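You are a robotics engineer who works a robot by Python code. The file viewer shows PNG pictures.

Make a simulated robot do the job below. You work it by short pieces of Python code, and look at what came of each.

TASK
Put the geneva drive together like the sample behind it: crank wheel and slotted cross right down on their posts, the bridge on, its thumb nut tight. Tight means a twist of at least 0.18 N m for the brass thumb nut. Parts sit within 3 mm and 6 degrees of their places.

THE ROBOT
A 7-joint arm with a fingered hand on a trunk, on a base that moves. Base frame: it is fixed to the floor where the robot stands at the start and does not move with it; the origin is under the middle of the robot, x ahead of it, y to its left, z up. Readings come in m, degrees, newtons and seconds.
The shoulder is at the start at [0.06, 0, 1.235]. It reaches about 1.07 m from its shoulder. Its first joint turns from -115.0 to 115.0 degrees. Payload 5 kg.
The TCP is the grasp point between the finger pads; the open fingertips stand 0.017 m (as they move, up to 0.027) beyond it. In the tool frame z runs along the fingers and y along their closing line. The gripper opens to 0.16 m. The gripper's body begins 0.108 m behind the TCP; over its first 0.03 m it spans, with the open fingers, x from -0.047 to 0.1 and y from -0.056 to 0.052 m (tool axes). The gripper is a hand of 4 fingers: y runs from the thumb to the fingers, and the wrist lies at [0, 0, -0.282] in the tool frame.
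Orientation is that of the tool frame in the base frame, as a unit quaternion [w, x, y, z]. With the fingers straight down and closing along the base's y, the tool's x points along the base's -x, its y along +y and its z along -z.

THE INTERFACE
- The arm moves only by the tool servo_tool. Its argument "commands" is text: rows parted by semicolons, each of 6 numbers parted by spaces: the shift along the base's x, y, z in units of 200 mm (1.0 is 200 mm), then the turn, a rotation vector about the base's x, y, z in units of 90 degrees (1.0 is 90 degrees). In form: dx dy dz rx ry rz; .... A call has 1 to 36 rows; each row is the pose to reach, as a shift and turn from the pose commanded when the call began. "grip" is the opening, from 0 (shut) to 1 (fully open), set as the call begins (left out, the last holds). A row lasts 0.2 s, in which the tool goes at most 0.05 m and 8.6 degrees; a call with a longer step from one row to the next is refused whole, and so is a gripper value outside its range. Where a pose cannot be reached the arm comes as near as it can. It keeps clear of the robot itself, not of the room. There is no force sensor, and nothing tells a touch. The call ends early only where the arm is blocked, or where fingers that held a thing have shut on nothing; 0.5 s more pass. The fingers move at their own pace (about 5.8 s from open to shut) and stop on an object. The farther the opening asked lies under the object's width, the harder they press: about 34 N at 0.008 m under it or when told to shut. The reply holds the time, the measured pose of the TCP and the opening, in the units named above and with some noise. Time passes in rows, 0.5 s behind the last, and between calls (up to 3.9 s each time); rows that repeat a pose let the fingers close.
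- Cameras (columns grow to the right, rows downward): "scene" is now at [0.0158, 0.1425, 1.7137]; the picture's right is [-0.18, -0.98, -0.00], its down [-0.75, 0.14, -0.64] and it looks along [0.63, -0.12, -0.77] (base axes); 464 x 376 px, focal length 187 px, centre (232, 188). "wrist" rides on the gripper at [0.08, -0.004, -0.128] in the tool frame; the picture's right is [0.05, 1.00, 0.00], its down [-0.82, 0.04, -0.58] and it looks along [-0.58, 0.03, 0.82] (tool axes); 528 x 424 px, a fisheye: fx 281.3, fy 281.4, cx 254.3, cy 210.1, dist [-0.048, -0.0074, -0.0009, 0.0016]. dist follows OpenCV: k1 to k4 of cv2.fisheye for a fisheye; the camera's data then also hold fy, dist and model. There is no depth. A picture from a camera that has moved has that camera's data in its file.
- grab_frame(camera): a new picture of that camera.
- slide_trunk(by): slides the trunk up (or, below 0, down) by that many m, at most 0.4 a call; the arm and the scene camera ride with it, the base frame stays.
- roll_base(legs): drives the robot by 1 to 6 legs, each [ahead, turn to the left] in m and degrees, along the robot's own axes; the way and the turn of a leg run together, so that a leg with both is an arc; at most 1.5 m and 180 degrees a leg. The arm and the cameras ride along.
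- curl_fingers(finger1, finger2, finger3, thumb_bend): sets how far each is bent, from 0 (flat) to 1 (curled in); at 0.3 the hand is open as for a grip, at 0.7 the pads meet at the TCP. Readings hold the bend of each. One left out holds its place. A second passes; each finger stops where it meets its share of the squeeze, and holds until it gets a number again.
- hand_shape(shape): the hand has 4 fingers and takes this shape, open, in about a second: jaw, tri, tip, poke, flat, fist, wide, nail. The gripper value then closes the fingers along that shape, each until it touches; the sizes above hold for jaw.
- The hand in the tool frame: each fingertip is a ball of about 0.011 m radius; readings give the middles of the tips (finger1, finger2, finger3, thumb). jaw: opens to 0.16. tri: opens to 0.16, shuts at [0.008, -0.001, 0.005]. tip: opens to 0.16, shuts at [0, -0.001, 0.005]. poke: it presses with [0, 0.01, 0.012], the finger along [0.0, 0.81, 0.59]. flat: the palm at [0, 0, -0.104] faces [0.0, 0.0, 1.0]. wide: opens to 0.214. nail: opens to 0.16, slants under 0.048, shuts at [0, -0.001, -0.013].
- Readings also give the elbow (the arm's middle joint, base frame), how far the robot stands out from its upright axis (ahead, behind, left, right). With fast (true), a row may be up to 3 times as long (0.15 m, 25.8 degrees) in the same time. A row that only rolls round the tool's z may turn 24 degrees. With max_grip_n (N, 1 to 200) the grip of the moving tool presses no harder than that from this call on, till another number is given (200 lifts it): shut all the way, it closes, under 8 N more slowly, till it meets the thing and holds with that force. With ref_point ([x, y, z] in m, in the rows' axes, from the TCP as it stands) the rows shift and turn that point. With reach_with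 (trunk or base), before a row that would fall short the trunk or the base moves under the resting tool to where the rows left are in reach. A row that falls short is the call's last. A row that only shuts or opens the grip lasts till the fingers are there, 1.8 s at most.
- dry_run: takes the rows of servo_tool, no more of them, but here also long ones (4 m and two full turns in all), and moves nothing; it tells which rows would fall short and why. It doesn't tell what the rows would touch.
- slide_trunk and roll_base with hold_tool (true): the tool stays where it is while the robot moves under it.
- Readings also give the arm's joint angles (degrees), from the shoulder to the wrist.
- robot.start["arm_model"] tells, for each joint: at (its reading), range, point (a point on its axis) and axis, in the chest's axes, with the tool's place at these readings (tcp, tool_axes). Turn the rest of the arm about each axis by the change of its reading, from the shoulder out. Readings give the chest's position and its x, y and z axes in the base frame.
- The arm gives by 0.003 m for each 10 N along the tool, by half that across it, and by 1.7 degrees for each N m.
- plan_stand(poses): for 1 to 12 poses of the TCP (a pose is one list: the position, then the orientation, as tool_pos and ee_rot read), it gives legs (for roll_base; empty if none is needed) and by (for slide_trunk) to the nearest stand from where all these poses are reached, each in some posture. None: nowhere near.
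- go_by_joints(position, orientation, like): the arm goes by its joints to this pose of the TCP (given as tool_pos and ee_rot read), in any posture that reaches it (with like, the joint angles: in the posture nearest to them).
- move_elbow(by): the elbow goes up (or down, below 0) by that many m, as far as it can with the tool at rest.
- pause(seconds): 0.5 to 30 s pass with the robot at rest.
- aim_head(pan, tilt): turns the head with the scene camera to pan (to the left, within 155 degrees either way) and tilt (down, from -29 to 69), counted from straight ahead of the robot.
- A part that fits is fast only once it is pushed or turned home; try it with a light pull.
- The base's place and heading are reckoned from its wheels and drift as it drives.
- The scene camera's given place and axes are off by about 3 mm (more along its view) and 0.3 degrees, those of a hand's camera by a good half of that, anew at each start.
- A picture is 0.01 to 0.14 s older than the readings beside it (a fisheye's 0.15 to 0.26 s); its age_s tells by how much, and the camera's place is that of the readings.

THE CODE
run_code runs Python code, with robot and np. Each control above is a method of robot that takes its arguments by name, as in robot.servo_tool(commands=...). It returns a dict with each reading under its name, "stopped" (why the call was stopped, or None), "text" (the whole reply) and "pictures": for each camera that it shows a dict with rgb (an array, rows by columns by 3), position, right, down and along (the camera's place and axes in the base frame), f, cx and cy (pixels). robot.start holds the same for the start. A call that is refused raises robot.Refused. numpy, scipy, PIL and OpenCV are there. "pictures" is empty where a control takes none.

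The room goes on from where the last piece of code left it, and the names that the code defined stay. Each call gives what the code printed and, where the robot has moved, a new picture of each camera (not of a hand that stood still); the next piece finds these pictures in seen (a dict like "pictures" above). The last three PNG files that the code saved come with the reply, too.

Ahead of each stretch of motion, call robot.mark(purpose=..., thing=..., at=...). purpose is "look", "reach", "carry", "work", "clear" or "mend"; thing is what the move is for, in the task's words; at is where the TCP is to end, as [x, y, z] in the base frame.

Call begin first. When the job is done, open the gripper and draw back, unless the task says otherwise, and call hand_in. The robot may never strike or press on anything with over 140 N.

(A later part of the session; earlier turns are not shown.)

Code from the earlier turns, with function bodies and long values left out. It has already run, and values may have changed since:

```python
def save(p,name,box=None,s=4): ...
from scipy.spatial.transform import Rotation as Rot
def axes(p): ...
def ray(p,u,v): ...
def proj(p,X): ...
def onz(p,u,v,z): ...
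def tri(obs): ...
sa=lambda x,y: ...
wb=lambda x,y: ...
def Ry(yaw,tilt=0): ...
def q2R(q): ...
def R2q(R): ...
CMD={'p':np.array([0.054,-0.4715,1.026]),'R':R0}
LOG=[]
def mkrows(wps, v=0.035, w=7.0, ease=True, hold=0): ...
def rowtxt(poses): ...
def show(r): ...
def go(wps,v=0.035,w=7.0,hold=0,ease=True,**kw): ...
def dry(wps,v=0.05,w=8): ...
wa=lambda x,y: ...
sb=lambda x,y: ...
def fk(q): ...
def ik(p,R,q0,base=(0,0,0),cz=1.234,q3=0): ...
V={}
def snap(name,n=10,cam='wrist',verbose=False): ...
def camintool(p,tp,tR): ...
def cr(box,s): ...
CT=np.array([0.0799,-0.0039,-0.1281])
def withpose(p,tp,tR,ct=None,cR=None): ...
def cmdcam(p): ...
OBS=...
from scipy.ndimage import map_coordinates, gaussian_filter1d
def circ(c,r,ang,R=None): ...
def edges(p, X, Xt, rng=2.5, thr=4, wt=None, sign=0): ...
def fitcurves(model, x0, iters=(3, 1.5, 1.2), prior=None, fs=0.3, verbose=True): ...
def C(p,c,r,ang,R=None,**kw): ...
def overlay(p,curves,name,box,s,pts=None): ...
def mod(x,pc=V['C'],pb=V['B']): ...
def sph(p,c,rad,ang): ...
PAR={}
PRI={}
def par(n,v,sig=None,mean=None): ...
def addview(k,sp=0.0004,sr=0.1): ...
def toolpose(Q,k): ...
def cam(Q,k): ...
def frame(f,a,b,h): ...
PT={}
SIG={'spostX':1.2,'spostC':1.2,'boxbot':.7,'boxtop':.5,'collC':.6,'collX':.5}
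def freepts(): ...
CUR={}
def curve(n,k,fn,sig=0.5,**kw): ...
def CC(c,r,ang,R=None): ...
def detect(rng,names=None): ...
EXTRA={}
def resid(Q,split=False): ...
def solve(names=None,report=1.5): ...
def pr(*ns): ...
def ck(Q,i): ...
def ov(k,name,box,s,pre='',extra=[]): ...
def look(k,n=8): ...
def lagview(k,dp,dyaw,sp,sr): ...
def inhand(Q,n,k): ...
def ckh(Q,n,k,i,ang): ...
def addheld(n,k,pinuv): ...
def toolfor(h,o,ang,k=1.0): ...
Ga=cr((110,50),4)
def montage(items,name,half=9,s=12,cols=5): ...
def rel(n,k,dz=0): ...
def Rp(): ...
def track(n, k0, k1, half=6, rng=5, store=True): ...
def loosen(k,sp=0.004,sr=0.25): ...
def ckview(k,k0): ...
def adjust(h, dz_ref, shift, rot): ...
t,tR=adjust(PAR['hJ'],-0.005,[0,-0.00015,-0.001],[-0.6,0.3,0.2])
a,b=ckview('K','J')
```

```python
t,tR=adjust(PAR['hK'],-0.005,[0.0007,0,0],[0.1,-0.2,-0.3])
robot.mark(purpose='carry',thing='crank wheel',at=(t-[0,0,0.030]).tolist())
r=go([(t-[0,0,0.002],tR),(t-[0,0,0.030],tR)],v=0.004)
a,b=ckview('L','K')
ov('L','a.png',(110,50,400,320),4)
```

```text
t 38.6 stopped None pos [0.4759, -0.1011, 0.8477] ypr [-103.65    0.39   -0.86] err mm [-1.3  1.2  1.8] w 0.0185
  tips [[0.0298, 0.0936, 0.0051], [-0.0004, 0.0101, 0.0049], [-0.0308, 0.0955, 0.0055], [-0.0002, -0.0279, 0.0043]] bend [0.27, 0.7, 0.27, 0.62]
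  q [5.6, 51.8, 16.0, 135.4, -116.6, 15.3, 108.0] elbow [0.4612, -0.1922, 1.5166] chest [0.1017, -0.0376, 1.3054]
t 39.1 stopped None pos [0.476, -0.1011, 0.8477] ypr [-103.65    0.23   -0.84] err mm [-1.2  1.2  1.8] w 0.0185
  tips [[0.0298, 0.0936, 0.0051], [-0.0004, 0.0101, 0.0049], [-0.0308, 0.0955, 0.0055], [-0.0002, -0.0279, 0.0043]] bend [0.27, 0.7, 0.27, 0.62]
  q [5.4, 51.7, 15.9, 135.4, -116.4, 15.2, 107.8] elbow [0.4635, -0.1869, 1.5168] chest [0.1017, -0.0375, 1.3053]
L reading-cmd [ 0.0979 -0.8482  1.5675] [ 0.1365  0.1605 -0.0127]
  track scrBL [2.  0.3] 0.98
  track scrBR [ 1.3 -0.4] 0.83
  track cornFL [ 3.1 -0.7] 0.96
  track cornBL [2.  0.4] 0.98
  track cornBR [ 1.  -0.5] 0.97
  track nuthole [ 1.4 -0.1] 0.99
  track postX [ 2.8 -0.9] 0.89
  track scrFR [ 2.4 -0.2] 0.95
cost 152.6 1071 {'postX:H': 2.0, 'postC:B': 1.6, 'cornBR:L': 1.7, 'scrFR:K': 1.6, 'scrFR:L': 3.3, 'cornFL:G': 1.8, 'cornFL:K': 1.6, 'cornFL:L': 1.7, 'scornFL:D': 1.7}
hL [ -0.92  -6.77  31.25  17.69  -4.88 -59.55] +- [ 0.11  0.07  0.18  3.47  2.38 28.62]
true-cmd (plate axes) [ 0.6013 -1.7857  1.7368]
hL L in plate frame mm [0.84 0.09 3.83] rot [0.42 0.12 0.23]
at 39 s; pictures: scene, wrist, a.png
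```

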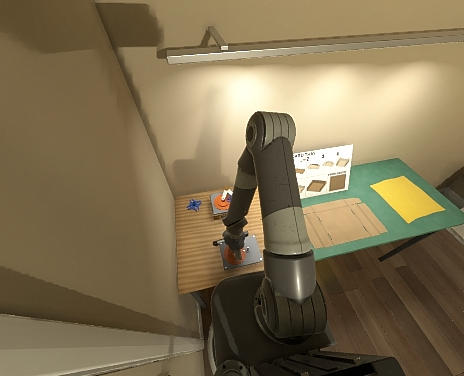

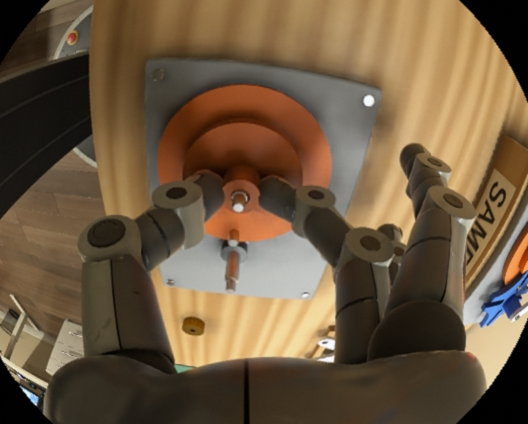

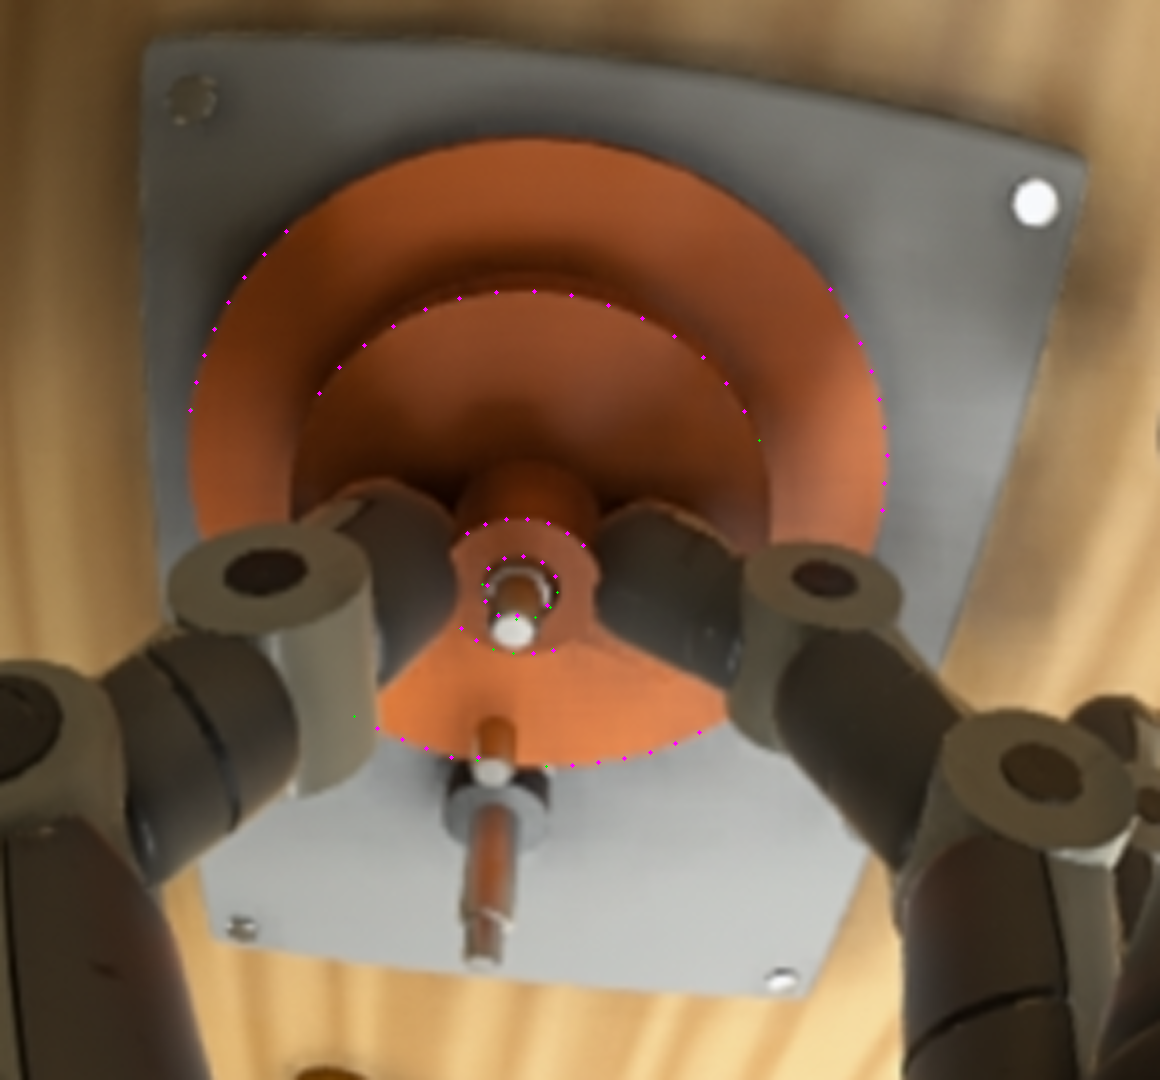

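```python
OBS['scrFR']['L']=Ga(241,929); OBS['postC']['L']=Ga(513,631); OBS['postX']['L']=Ga(481,961); OBS['collX']['L']=Ga(496,815); OBS['scrFL']['L']=Ga(191,98); OBS['scrBL']['L']=Ga(1035,202); OBS['scrBR']['L']=Ga(781,982)
OBS['hLLpin']['L']=Ga(491,772); SIG['hLLpin']=.3
CUR['hLL3']['fn']=lambda Q:ckh(Q,'hL','L',3,np.arange(120,250,30)); CUR['hLL2']['fn']=lambda Q:ckh(Q,'hL','L',2,np.arange(135,230,15)); detect(1.5,['hLL'])
# drop the near-duplicate tracked views
def dropview(k):
    for n in list(OBS):
        OBS[n].pop(k,None)
        if not OBS[n]: del OBS[n]
    for n in [n for n,c in CUR.items() if c['k']==k]: del CUR[n]
    for n in('v'+k,'h'+k): 
        if n in PAR: OLD[n]=PAR.pop(n)
        PRI.pop(n,None)
OLD={}
for k in 'HIJK': dropview(k)
par('hck',0.008)
def sck(Q,i,ang,f='sm'):
    d=Q['ckd']; z,rr=[(0,d[0]),(d[1],d[2]),(d[3],d[4]),(d[3],d[5])][i]; return CC(frame(Q[f],0,0,Q['hck'][0]+z),rr,ang)
curve('sck0B','B',lambda Q:sck(Q,0,np.arange(110,220,8)),wt=[1,0,0],sign=1)
curve('sck0Bb','B',lambda Q:sck(Q,0,np.arange(0,70,8)))
curve('sck1B','B',lambda Q:sck(Q,1,np.arange(110,200,8)),wt=[1,0,0],sign=1)
curve('sck0C','C',lambda Q:sck(Q,0,np.arange(75,140,5)),wt=[1,0,0],sign=1)
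curve('sck1C','C',lambda Q:sck(Q,1,np.arange(65,135,8)),wt=[1,0,0],sign=1)
def conc(Q):
    o,R=inhand(Q,'hL','L'); return np.r_[(o-Q['pl'][:3])[:2]/0.00025,R.apply([0,0,1])[:2]/0.006]
EXTRA['conc']=conc
detect(3,['sck']); solve(); detect(1.5,['sck']); solve()
pr('mt','mr','hck','pl','D','hpost','hstud','hpil','hcX','hscr','stud','scr','ckd','vL','vG','vF'); rel('hL','L')
ov('B','a.png',(135,235,325,365),6,'sck'); ov('C','b.png',(0,0,200,150),5,'sck')
```

```text
cost 99.9 758 {'postC:B': 1.8, 'cornBL:L': 1.7, 'cornFL:L': 2.0, 'scornFL:D': 1.7, 'scornBL:B': 1.5}
cost 95.4 757 {'postC:B': 1.7, 'cornBL:L': 1.8, 'cornFL:L': 2.0, 'scornFL:D': 1.7, 'scornBL:B': 1.5}
mt [3.65 0.48 0.05] +- [0.48 0.55 2.  ]
mr [ 1.38 -1.8  -2.75] +- [1.43 1.43 3.13]
hck [9.77] +- [0.31]
pl [  468.4   -100.59   807.57 -1872.42] +- [0.62 0.58 2.24 3.32]
D [70.15] +- [0.36]
hpost [47.75] +- [0.41]
hstud [56.87] +- [0.45]
hpil [38.7] +- [0.52]
hcX [10.3] +- [0.56]
hscr [3.17] +- [0.21]
stud [35.07 63.98] +- [0.24 0.32]
scr [-60.13 125.67 -58.31  71.91] +- [0.31 0.56 0.29 0.36]
ckd [57.29 10.08 37.29 28.07 11.07  5.21] +- [0.29 0.18 0.2  0.21 0.07 0.05]
vL [-1.44  0.83  1.12 -0.48  2.16  1.18] +- [0.4  0.44 0.44 2.12 2.4  1.63]
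vG [-0.12  0.22 -0.27  0.26  0.49  0.6 ] +- [0.34 0.36 0.34 1.54 1.68 1.39]
vF [ 0.22 -0.28  0.01 -1.17  0.82  0.59] +- [0.35 0.38 0.33 1.54 1.43 1.29]
hL L in plate frame mm [0.13 0.2  9.48] rot [ 0.12 -0.05 -2.04]
at 39 s; pictures: a.png, b.png
```

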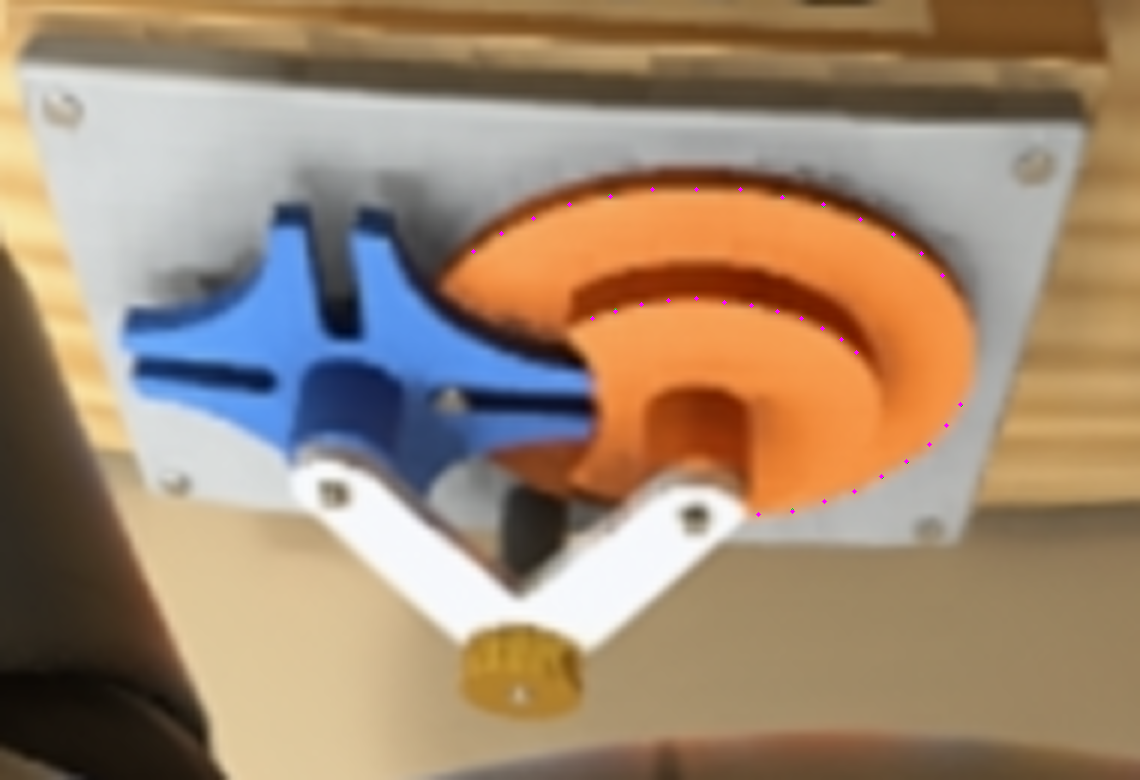

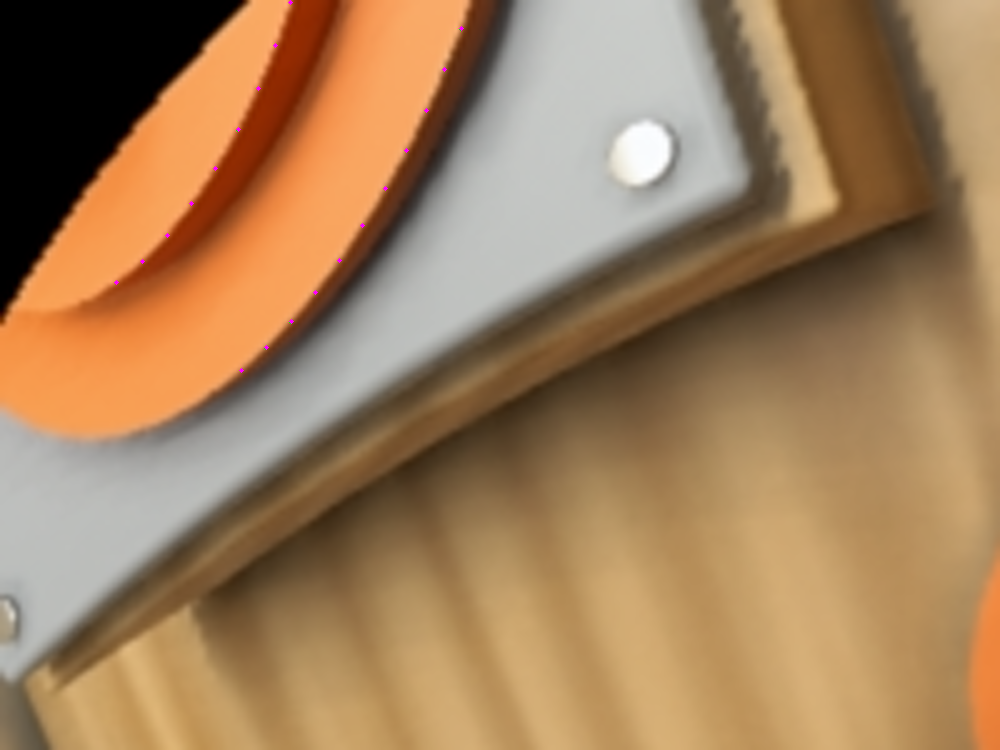

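```python
t,tR=adjust(PAR['hL'],0,[0,0,0.0012],[0,0,2.0])
robot.mark(purpose='carry',thing='crank wheel',at=t.tolist())
r=go([(t,tR)])
robot.mark(purpose='clear',thing='crank wheel',at=(t+[0,0,0.035]).tolist())
poses=[(t+[0,0,dz],tR) for dz in(0.0003,0.0006,0.001,0.0015,0.003,0.008,0.018,0.028,0.035)]
def run(poses,**kw):
    r=robot.servo_tool(commands=rowtxt(poses),**kw); CMD['p'],CMD['R']=poses[-1]; LOG.append(r); show(r)
    if r['stopped']: print(r['text'])
    return r
r=run(poses,grip=0.27)
p=look('M')
save(p,'a.png',(130,30,400,290),4.5)
xh=PAR['pxhole']; print(xh,PAR['pxt1'],PAR['pxt2'])
dry([([0.56,-0.05,0.92],Ry(-60)),([0.72,-0.02,0.92],Ry(35)),([xh[0],xh[1],0.875],Ry(62)),([xh[0],xh[1],0.83],Ry(62))])
for uv in[(72,240),(142,200)]:
    d=V['D']['cR'].inv().apply(ray(cmdcam(V['D']),*uv)); o=CT+PAR['mt']; print('thumb',o+d*(0.013-o[0])/d[0])
n=Rp().apply([-1,0,0]);u=Rp().apply([0,1,0]);Q=dict(PAR)
for k,uv in[('C',(8,140)),('C',(60,250)),('C',(160,281)),('C',(330,263))]:
    X=onz(cam(Q,k),*uv,0.798); print(X@u,X@n)
print(xh@u,xh@n)
```

```text
t 39.7 stopped None pos [0.4762, -0.1009, 0.8478] ypr [-101.93    0.17   -0.75] err mm [-1.   1.1  0.7] w 0.0185
  tips [[0.0298, 0.0936, 0.0051], [-0.0004, 0.0101, 0.0049], [-0.0308, 0.0955, 0.0055], [0.0, -0.0289, 0.0045]] bend [0.27, 0.7, 0.27, 0.62]
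  q [5.0, 51.6, 15.6, 135.5, -117.1, 15.2, 107.0] elbow [0.4612, -0.1868, 1.5172] chest [0.1019, -0.0374, 1.3052]
t 43.4 stopped None pos [0.4763, -0.1028, 0.8821] ypr [-101.93    0.18   -0.59] err mm [-0.9 -0.8  0. ] w 0.0442
  tips [[0.0305, 0.1233, -0.0135], [0.0, 0.0324, 0.0062], [-0.0294, 0.1253, -0.0146], [-0.0004, -0.034, 0.0037]] bend [0.02, 0.59, 0.01, 0.59]
  q [-3.7, 43.8, 7.7, 138.1, -103.0, 6.0, 101.4] elbow [0.4448, -0.1355, 1.5587] chest [0.1023, -0.0374, 1.3048]
t 43.9 stopped None pos [0.4762, -0.1026, 0.8819] ypr [-101.77    0.26   -0.68] err mm [-1.  -0.6 -0.2] w 0.0442
  tips [[0.0305, 0.1233, -0.0135], [0.0, 0.0324, 0.0062], [-0.0294, 0.1253, -0.0146], [-0.0004, -0.034, 0.0037]] bend [0.02, 0.59, 0.01, 0.59]
  q [-3.7, 43.8, 7.6, 138.1, -103.0, 6.0, 101.4] elbow [0.4448, -0.1355, 1.5587] chest [0.1021, -0.0375, 1.3049]
M reading-cmd [-0.0003  0.0852  0.9226] [-0.0168 -0.0246 -0.2343]
[ 0.8674 -0.0392  0.8255] [ 0.8222 -0.0486  0.8027] [ 0.8217 -0.0326  0.803 ]
every row is in reach
fingertips at the last pose, as now bent (base frame): [[0.745, -0.008, 0.843], [0.839, -0.024, 0.824], [0.771, 0.046, 0.845], [0.898, -0.055, 0.826]]
thumb [ 0.013  -0.0765 -0.0558]
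thumb [ 0.013  -0.0528 -0.024 ]
0.9309375814686393 0.1136641715505352
0.9510101328888441 0.2688696994187053
0.8299882215087724 0.3429858252802776
0.6351146967008754 0.3619162190973936
0.8398781259358791 0.2202044453247678
at 44 s; pictures: scene, wrist, a.png
```

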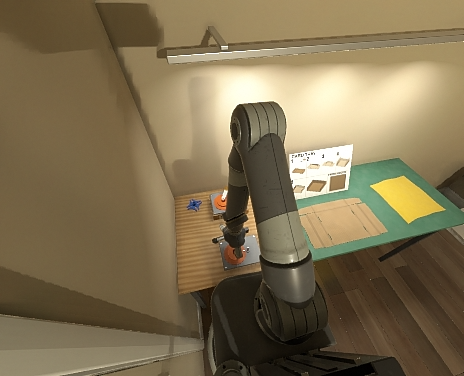

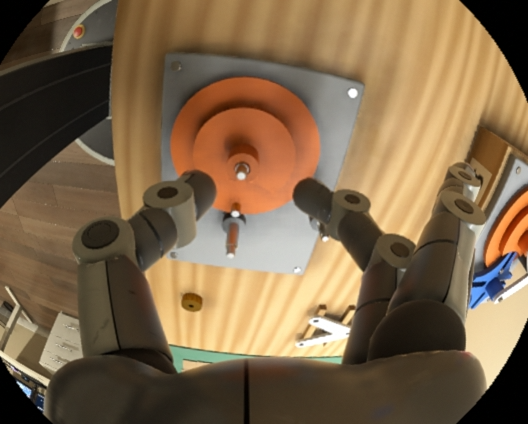

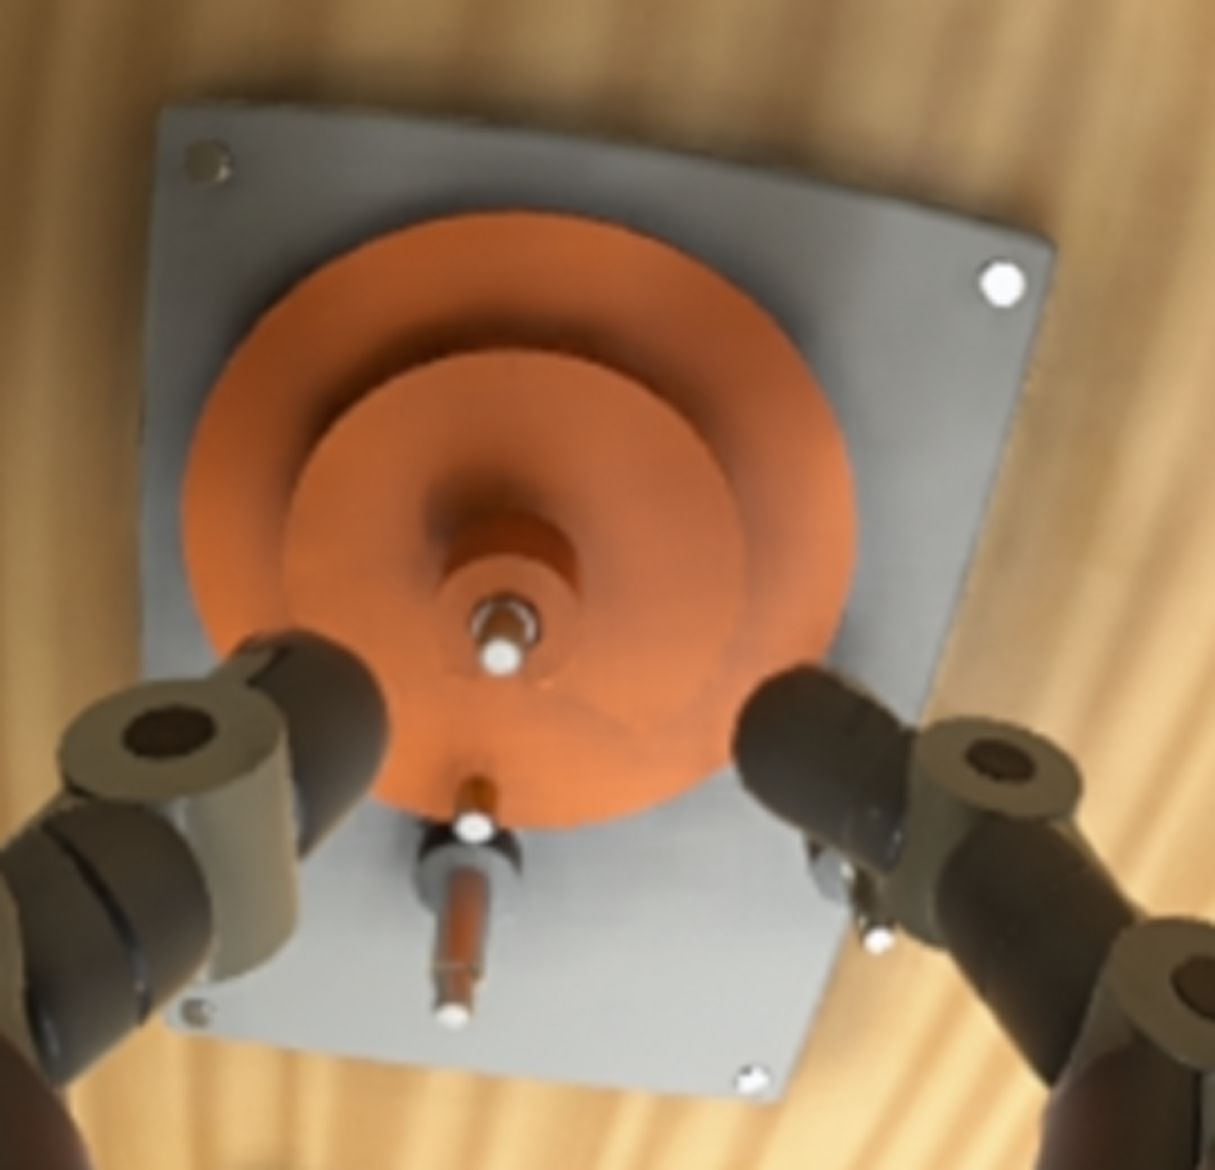

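```python
Ma=cr((130,30),4.5)
for n_,uv in dict(scrFL=(208,163),scrBL=(1002,283),scrBR=(752,1081),scrFR=(196,1014),cornFL=(160,103),cornBL=(1057,245),cornBR=(776,1103),postC=(500,656),postX=(451,1014),stud=(878,938),collX=(468,882)).items(): OBS[n_]['M']=Ma(*uv)
loosen('M',0.0012,0.15); loosen('G',0.0008,0.15); loosen('F',0.0008,0.15); loosen('D',0.0008,0.15)
par('pinM',0.0); PT['pinM']=lambda Q:frame(Q['pl'],Q['pin'][1]*np.cos(Q['pinM'][0]),Q['pin'][1]*np.sin(Q['pinM'][0]),Q['hck'][0]+Q['pin'][2]); OBS['pinM']={'M':Ma(474,826)}
curve('pck0M','M',lambda Q:sck(Q,0,np.r_[np.arange(55,140,6),np.arange(225,290,6),np.arange(15,45,6)],'pl'))
curve('pck1M','M',lambda Q:sck(Q,1,np.arange(115,250,8),'pl'),wt=[1,0,0],sign=1,thr=2)
curve('pck2M','M',lambda Q:sck(Q,2,np.arange(130,230,15),'pl'),wt=[1,0,0],sign=1,thr=2)
solve(['vM','pinM'],0); detect(2,['pck']); solve(); pr('mt','pl','D','hck','pinM','pin','vM','stud','hpost','hstud')
def un(u_,n_,z): return Rp().apply([-n_,u_,z])
t=np.array([0.8665,-0.0395,0.868])
robot.mark(purpose='reach',thing='slotted cross',at=t.tolist())
r=go([(un(0.53,0.085,0.905),Ry(-62)),(un(0.62,0.15,0.91),Ry(-10)),(un(0.74,0.20,0.90),Ry(40)),(t,Ry(62))],v=0.03,w=7.5)
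p=look('N')
save(p,'a.png',(170,70,350,240),6.5)
```

```text
cost 109.5 831 {'postC:B': 1.8, 'cornBL:L': 1.7, 'cornFL:L': 1.9, 'scornFL:D': 1.8}
mt [3.52 0.56 0.05] +- [0.6  0.65 2.  ]
pl [  468.78  -100.51   807.85 -1872.85] +- [0.69 0.64 2.32 3.42]
D [70.04] +- [0.38]
hck [9.58] +- [0.26]
pinM [-6.44] +- [5.21]
pin [927.77  49.45  11.23] +- [4.98 0.29 0.5 ]
vM [-0.78  0.4   0.66  0.19  0.25 -0.67] +- [0.56 0.56 0.45 1.88 1.99 1.59]
stud [35.01 63.94] +- [0.24 0.34]
hpost [47.71] +- [0.39]
hstud [56.58] +- [0.44]
t 49.1 stopped None pos [0.8662, -0.04, 0.8685] ypr [62.26  0.1   0.06] err mm [-0.3 -0.5  0.5] w 0.0442
  tips [[0.0305, 0.1233, -0.0135], [0.0, 0.0324, 0.0062], [-0.0294, 0.1253, -0.0146], [-0.0004, -0.034, 0.0037]] bend [0.02, 0.59, 0.01, 0.59]
  q [-30.0, 75.1, -17.8, 56.6, -141.7, -60.0, 34.9] elbow [0.5385, -0.0008, 1.367] chest [0.1034, -0.0368, 1.3057]
t 49.6 stopped None pos [0.8662, -0.0402, 0.8685] ypr [62.26  0.06 -0.1 ] err mm [-0.3 -0.7  0.5] w 0.0442
  tips [[0.0305, 0.1233, -0.0135], [0.0, 0.0324, 0.0062], [-0.0294, 0.1253, -0.0146], [-0.0004, -0.034, 0.0037]] bend [0.02, 0.59, 0.01, 0.59]
  q [-30.1, 74.9, -17.9, 57.0, -141.7, -59.7, 34.7] elbow [0.5364, 0.0013, 1.3696] chest [0.1036, -0.0369, 1.3057]
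N reading-cmd [0.3762 0.549  1.128 ] [0.1178 0.2059 0.1822]
at 50 s; pictures: scene, wrist, a.png
```

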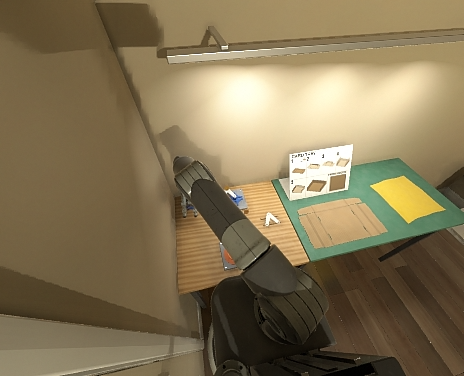

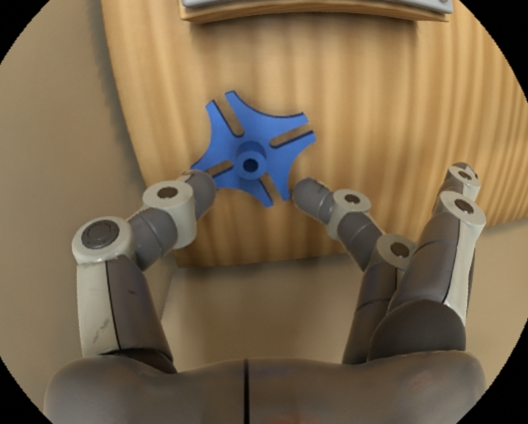

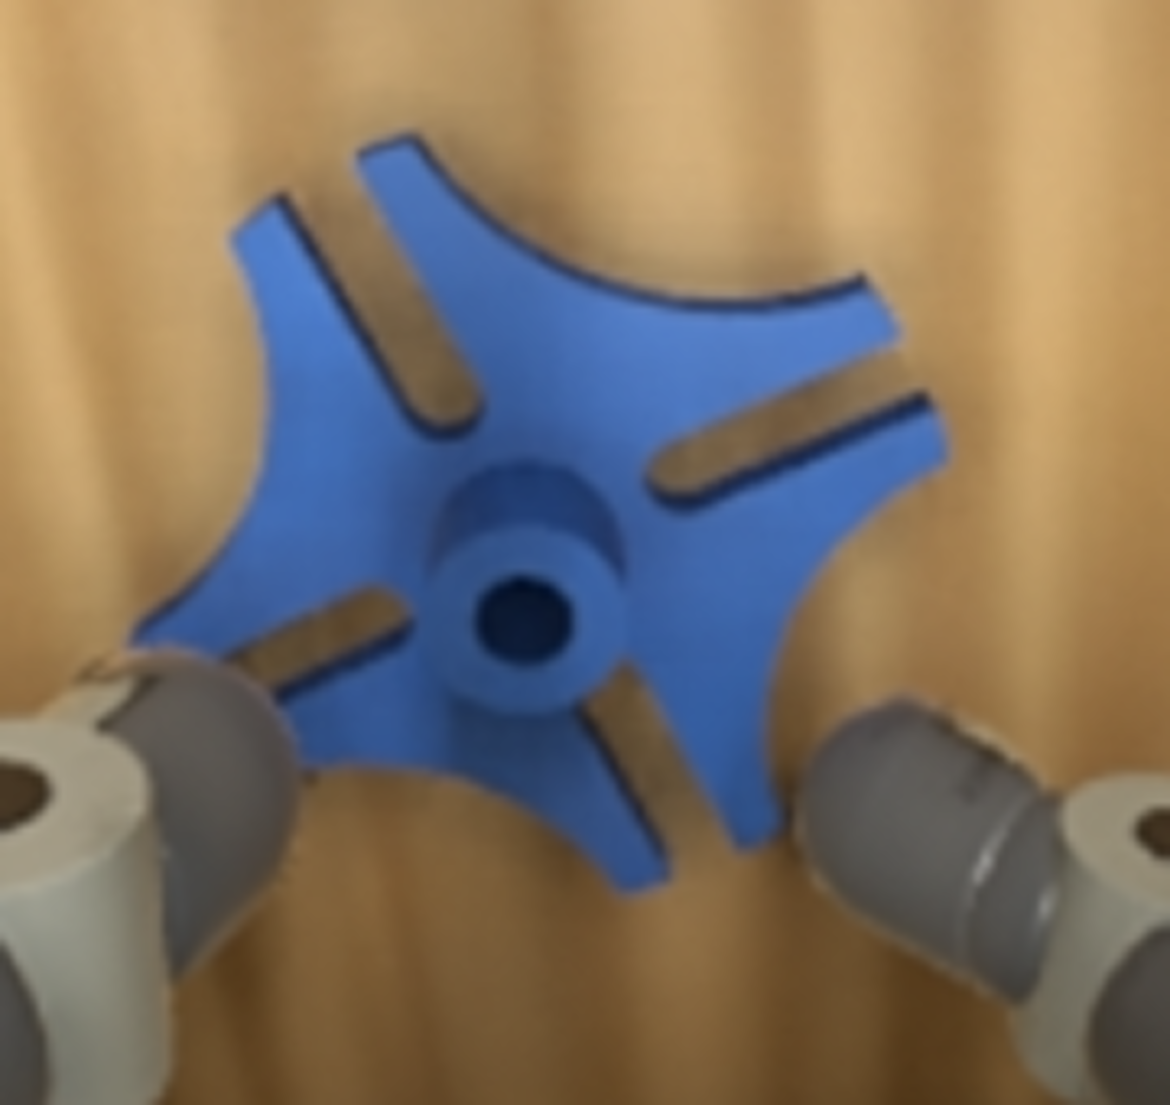

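```python
Na=cr((170,70),6.5); loosen('N',0.001,0.15)
OBS['xhole']['N']=Na(524,620)
par('cx',[0.8665,-0.0395,0.805,np.radians(1.5)])
par('cxd',[0.004,0.0205,0.038,0.020,0.011,0.0052,0.007,0.07],[.002,.002,.003,.005,.002,.002,.003,.0005])  # slot half width, slot end, arc r, hub h, hub r, bore r, thickness, arc centre
def cross_outline(d):
    P=[];N=[]
    for k in range(4):
        Rk=Rot.from_euler('z',90*k,degrees=True); p=[];nn=[]
        for s in(1,-1):
            for x in np.arange(0.024,0.047,0.004): p.append([x,s*d[0],0]); nn.append([0,-s,0])
        for a in np.radians([120,150,180,210,240]): p.append([d[1]+d[0]*np.cos(a),d[0]*np.sin(a),0]); nn.append([-np.cos(a),-np.sin(a),0])
        for a in np.radians(np.arange(187,265,7.6)): p.append([d[7]*.70711+d[2]*np.cos(a),d[7]*.70711+d[2]*np.sin(a),0]); nn.append([-np.cos(a),-np.sin(a),0])
        P.append(Rk.apply(p)); N.append(Rk.apply(nn))
    return np.vstack(P),np.vstack(N)
def isblue(p,uv):
    c=np.stack([map_coordinates(np.asarray(p['rgb'],float)[...,k],[uv[:,1],uv[:,0]],order=1,mode='nearest') for k in range(3)],-1); return c[:,2]>c[:,0]*1.5+5,c
def addcross(n,k,posefn,hub=True):
    Q=dict(PAR); p=cam(Q,k); o,R=posefn(Q); d=Q['cxd']; P,N=cross_outline(d); X=o+R.apply(P); Nw=R.apply(N)
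    toc=p['position']-X; toc/=np.linalg.norm(toc,axis=1)[:,None]; side=(Nw*toc).sum(1)
    dist=np.linalg.norm(p['position']-o); px=dist/281
    ok=isblue(p,proj(p,X-Nw*2.5*px))[0]&((side<0)|(side*d[6]>1.8*px))
    cl=R.inv().apply(p['position']-o)
    for h in np.linspace(0,d[3],6): ok&=np.linalg.norm((P+(cl-P)*h/cl[2])[:,:2],axis=1)>d[4]+0.002
    uv=proj(p,X); ok&=~fingermask(k,uv)
    def fn(Q):
        o,R=posefn(Q); P,N=cross_outline(Q['cxd']); T=np.cross([0,0,1],N); return o+R.apply(P[ok]),o+R.apply((P+T*1e-4)[ok])
    curve(n+k+'0',k,fn,sig=0.7,wt=[0,0,1],sign=1,thr=3) if MODE=='table' else curve(n+k+'0',k,fn,sig=0.7,thr=4)
    def fb(Q,i=5,ang=np.arange(0,360,30)):
        o,R=posefn(Q); return CC(o+R.apply([0,0,Q['cxd'][3]]),Q['cxd'][i],ang,R)
    if hub:
        curve(n+k+'1',k,fb); a0=np.degrees(np.arctan2(cl[1],cl[0]))
        curve(n+k+'2',k,lambda Q:fb(Q,4,a0+np.arange(-45,46,15)),wt=[0,0,1],sign=1,thr=2)
MASKS={}
def fingermask(k,uv):
    m=np.zeros(len(uv),bool)
    for x0,y0,x1,y1 in MASKS.get(k,[]): m|=(uv[:,0]>x0)&(uv[:,0]<x1)&(uv[:,1]>y0)&(uv[:,1]<y1)
    return m
MASKS.update(N=[(0,166,220,424),(288,175,528,424)],C=[(0,212,528,424)],B=[(364,0,528,424)],D=[(70,210,528,424)])
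MODE='table'
cxp=lambda Q:(Q['cx'][:3],Rot.from_euler('z',Q['cx'][3]))
PT['xhole']=lambda Q:Q['cx'][:3]+[0,0,Q['cxd'][3]]; PAR.pop('pxhole')
print(onz(cam(dict(PAR),'N'),*Na(524,620),0.825),[onz(cam(dict(PAR),'N'),*Na(*uv),0.805) for uv in[(320,182),(708,863),(914,372)]])
solve(['cx','vN'],0); PAR['cx'][3]=np.radians(1.5); print(PAR['cx'])
for k in 'NCBD': addcross('cx',k,cxp,hub=k=='N')
detect(2.5,['cx']); solve(['cx','cxd','vN']); detect(1.5,['cx']); solve()
pr('cx','cxd','vN','mt','pl','D'); print(np.degrees(PAR['cx'][3]))
ov('N','a.png',(170,70,350,240),6); ov('C','b.png',(50,150,145,230),8,'cx')
```

```text
[ 0.8687 -0.0393  0.825 ] [array([ 0.8702, -0.0875,  0.805 ]), array([0.8665, 0.01  , 0.805 ]), array([ 0.8205, -0.0411,  0.805 ])]
[ 0.8685 -0.0392  0.8045  0.0262]
cost 136.1 1082 {'postC:B': 1.8, 'cornBL:L': 1.7, 'cornFL:L': 1.9, 'scornFL:D': 1.8}
cost 135.7 1083 {'postC:B': 1.8, 'cornBL:L': 1.7, 'cornFL:L': 2.0, 'scornFL:D': 1.9}
cx [869.31 -38.67 805.13  40.17] +- [1.15 0.96 2.28 3.99]
cxd [ 4.45 20.27 37.64 18.6  10.98  5.22  7.   70.05] +- [0.08 0.24 0.43 0.27 0.18 0.11 3.   0.46]
vN [ 0.13 -0.39  0.96  0.37  0.34  0.11] +- [0.84 0.73 0.85 2.5  2.38 2.31]
mt [3.47 0.49 0.05] +- [0.59 0.62 2.  ]
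pl [  468.83  -100.51   807.85 -1871.89] +- [0.66 0.62 2.26 3.16]
D [70.02] +- [0.35]
2.3013174222299075
at 50 s; pictures: a.png, b.png
```

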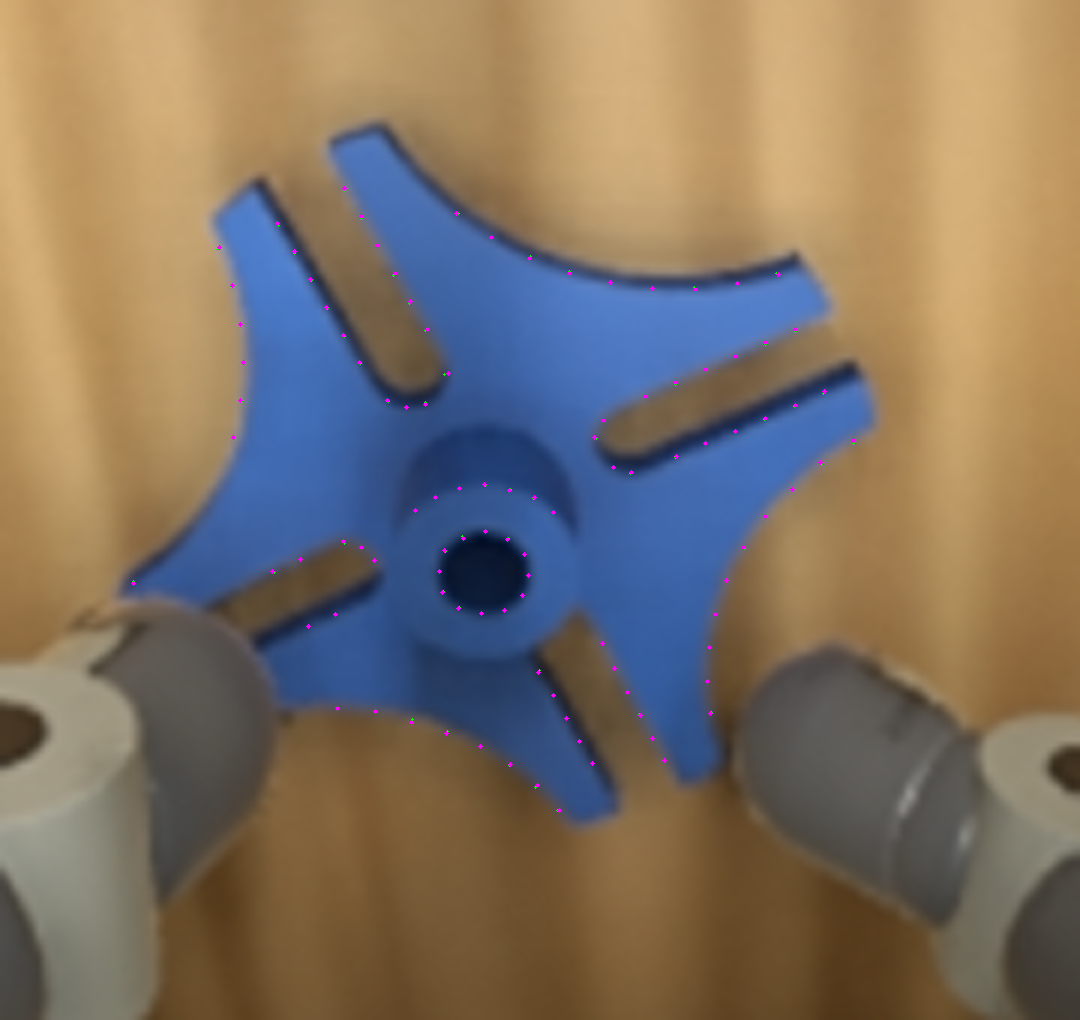

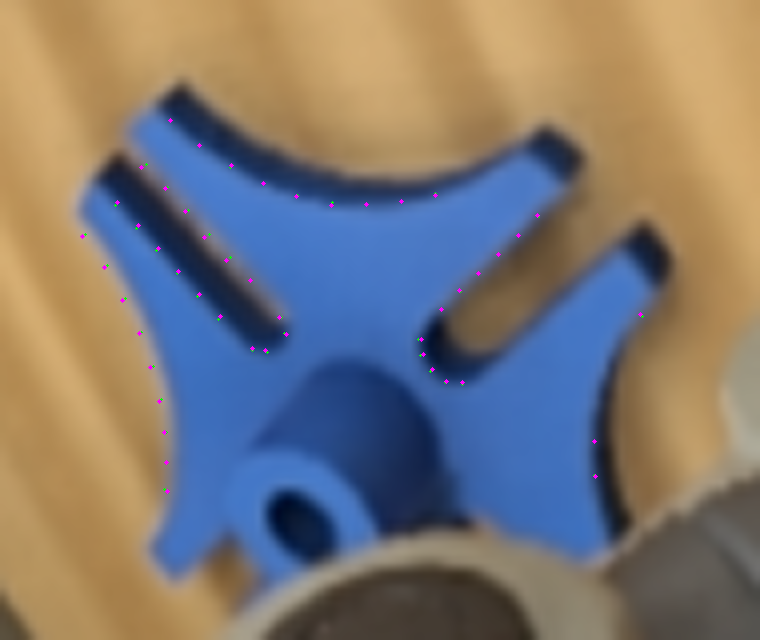

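```python
tp,tRm=toolpose(PAR,'N'); off=tp-CMD['p']; print(off)
g=np.r_[PAR['cx'][:2]-off[:2]*0.7,0.8260]+Ry(62).apply([0,0.001,0])
robot.mark(purpose='reach',thing='slotted cross',at=g.tolist())
r=go([(g+[0,0,0.02],Ry(62)),(g,Ry(62))],v=0.012)
p=look('O'); loosen('O',0.0012,0.15)
MASKS['O']=MASKS['N']; addcross('cx','O',cxp)
detect(3,['cxO']); solve(['vO'],0); detect(1.5,['cxO']); solve()
tp,tRm=toolpose(PAR,'O'); print('face centre in tool',tRm.inv().apply(PAR['cx'][:3]-tp)); pr('vO','cx','cxd')
ov('O','a.png',(160,90,350,260),6)
```

```text
[ 0.0003 -0.0001  0.0015]
t 50.9 stopped None pos [0.868, -0.0385, 0.8254] ypr [62.1   0.16 -0.04] err mm [-0.2 -0.4 -0.6] w 0.0442
  tips [[0.0305, 0.1233, -0.0135], [0.0, 0.0324, 0.0062], [-0.0294, 0.1253, -0.0146], [-0.0004, -0.034, 0.0037]] bend [0.02, 0.59, 0.01, 0.59]
  q [-29.7, 80.7, -18.2, 51.9, -140.8, -58.8, 34.8] elbow [0.5465, -0.0007, 1.3304] chest [0.1035, -0.0368, 1.3057]
t 51.4 stopped None pos [0.8679, -0.0385, 0.8254] ypr [62.1   0.16 -0.04] err mm [-0.3 -0.4 -0.6] w 0.0441
  tips [[0.0305, 0.1233, -0.0135], [0.0, 0.0324, 0.0062], [-0.0294, 0.1253, -0.0146], [-0.0004, -0.034, 0.0037]] bend [0.02, 0.59, 0.01, 0.59]
  q [-29.7, 80.6, -18.2, 52.1, -140.9, -58.6, 34.7] elbow [0.5467, -0.0049, 1.3278] chest [0.1035, -0.0369, 1.3057]
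O reading-cmd [ 0.6068 -0.5806  0.006 ] [-0.1489  0.0106  0.1008]
cost 140.8 1169 {'postC:B': 1.8, 'cornBL:L': 1.7, 'cornFL:L': 1.9, 'scornFL:D': 1.9}
face centre in tool [-0.     -0.0003  0.0214]
vO [ 0.33 -0.18  0.66  0.72  0.65 -0.4 ] +- [0.69 0.65 0.73 2.55 2.4  2.11]
cx [869.07 -38.71 805.23  40.31] +- [0.98 0.89 2.23 3.55]
cxd [ 4.48 20.22 37.78 18.72 11.01  5.22  7.   70.11] +- [0.06 0.19 0.41 0.21 0.13 0.07 3.   0.44]
at 51 s; pictures: scene, wrist, a.png
```

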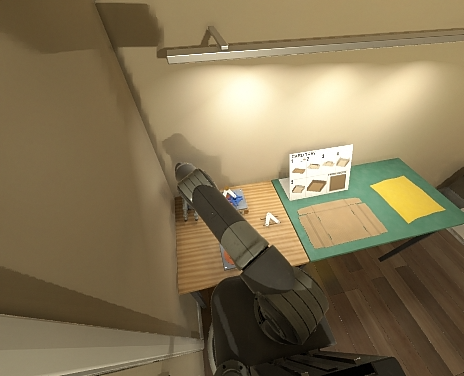

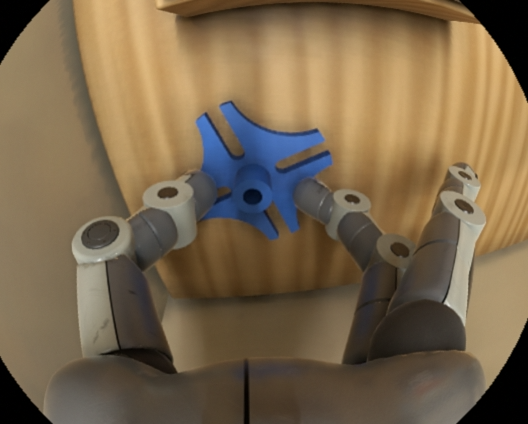

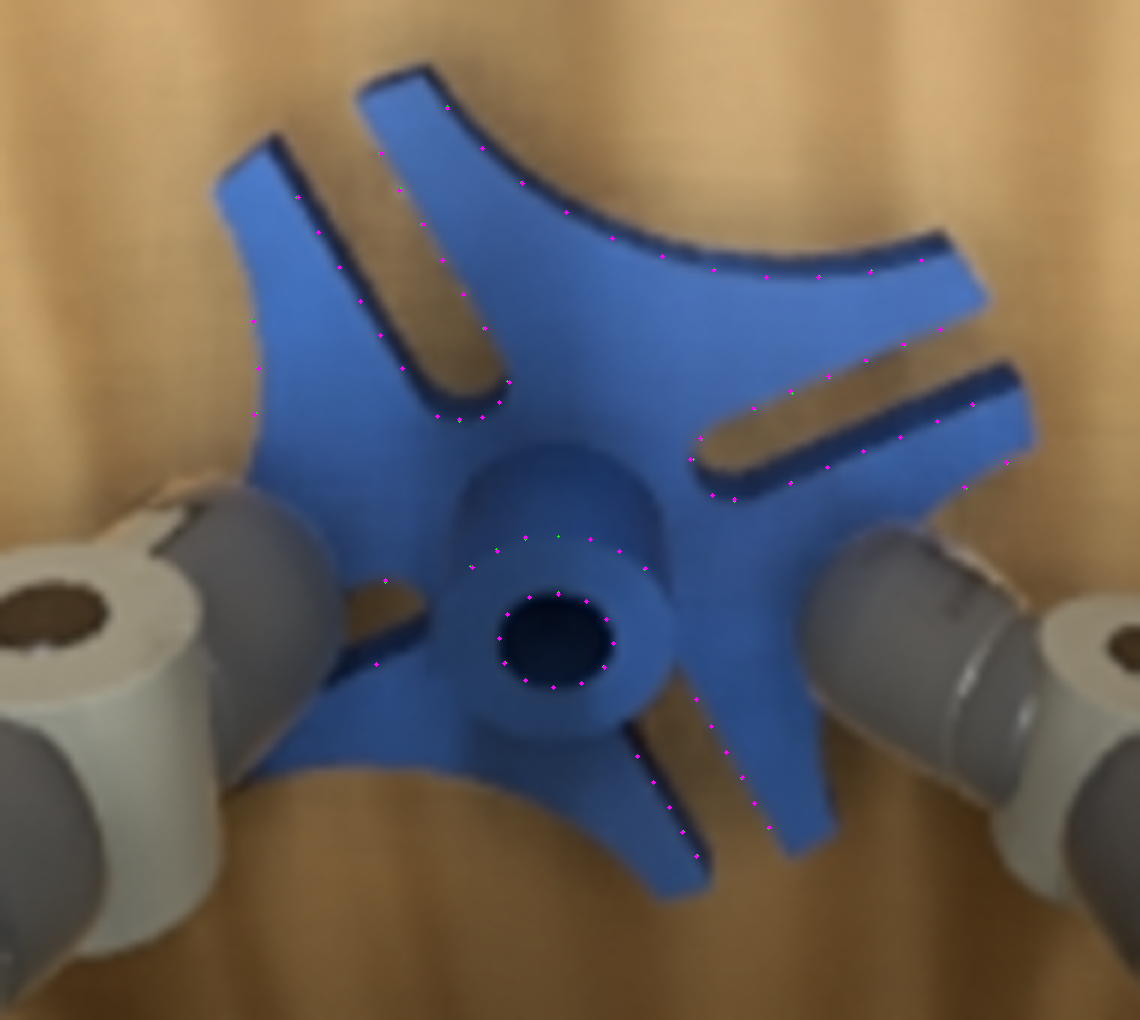

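```python
g=CMD['p']+[0,0,0.0008]
robot.mark(purpose='reach',thing='slotted cross',at=g.tolist())
r=go([(g,Ry(62))],hold=2,grip=0,max_grip_n=16)
p=look('P')
save(p,'a.png',(160,90,350,260),6)
px=frame(PAR['pl'],0.07,0,0)
for yaw in(42.5,-137.5):
    dry([(g+[0,0,0.05],Ry(62)),(un(0.66,0.19,0.90),Ry(62+(yaw-62)*.3)),([px[0],px[1],0.895],Ry(yaw)),([px[0],px[1],0.846],Ry(yaw))])
```

```text
t 53.9 stopped None pos [0.8684, -0.0391, 0.8246] ypr [62.1   0.16 -0.04] err mm [ 0.2 -1.  -2.2] w 0.0191
  tips [[0.0297, 0.1068, -0.0014], [-0.0003, 0.0178, 0.0051], [-0.0302, 0.1032, 0.0004], [0.0007, -0.0201, 0.0032]] bend [0.16, 0.67, 0.2, 0.65]
  q [-29.7, 80.6, -18.2, 52.1, -140.8, -58.8, 34.8] elbow [0.5467, -0.0049, 1.3278] chest [0.1036, -0.0369, 1.3057]
t 54.4 stopped None pos [0.8685, -0.0391, 0.8246] ypr [62.1   0.16 -0.04] err mm [ 0.3 -1.  -2.2] w 0.0191
  tips [[0.0297, 0.1068, -0.0014], [-0.0003, 0.0178, 0.0051], [-0.0307, 0.0974, 0.0041], [0.0007, -0.0201, 0.0032]] bend [0.16, 0.67, 0.24, 0.65]
  q [-29.7, 80.6, -18.2, 52.1, -140.8, -58.8, 34.8] elbow [0.5467, -0.0049, 1.3278] chest [0.1036, -0.0369, 1.3057]
P reading-cmd [-0.5268  0.2244  0.5861] [-0.0695  0.0441  0.1471]
every row is in reach
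fingertips at the last pose, as now bent (base frame): [[0.354, -0.109, 0.847], [0.436, -0.154, 0.841], [0.404, -0.075, 0.842], [0.462, -0.182, 0.843]]
would fall short: row 24, 25, 27 (row 24: joint 5, 7 at its end (1 is at the shoulder); short by 0.001 m and 7.0 degrees; another posture of the arm reaches the last pose; with reach_with the robot looks for a place from which the rows are in reach)
fingertips at the last pose, as now bent (base frame): [[0.543, -0.226, 0.847], [0.46, -0.181, 0.841], [0.492, -0.26, 0.842], [0.435, -0.153, 0.843]]
at 54 s; pictures: scene, wrist, a.png
```

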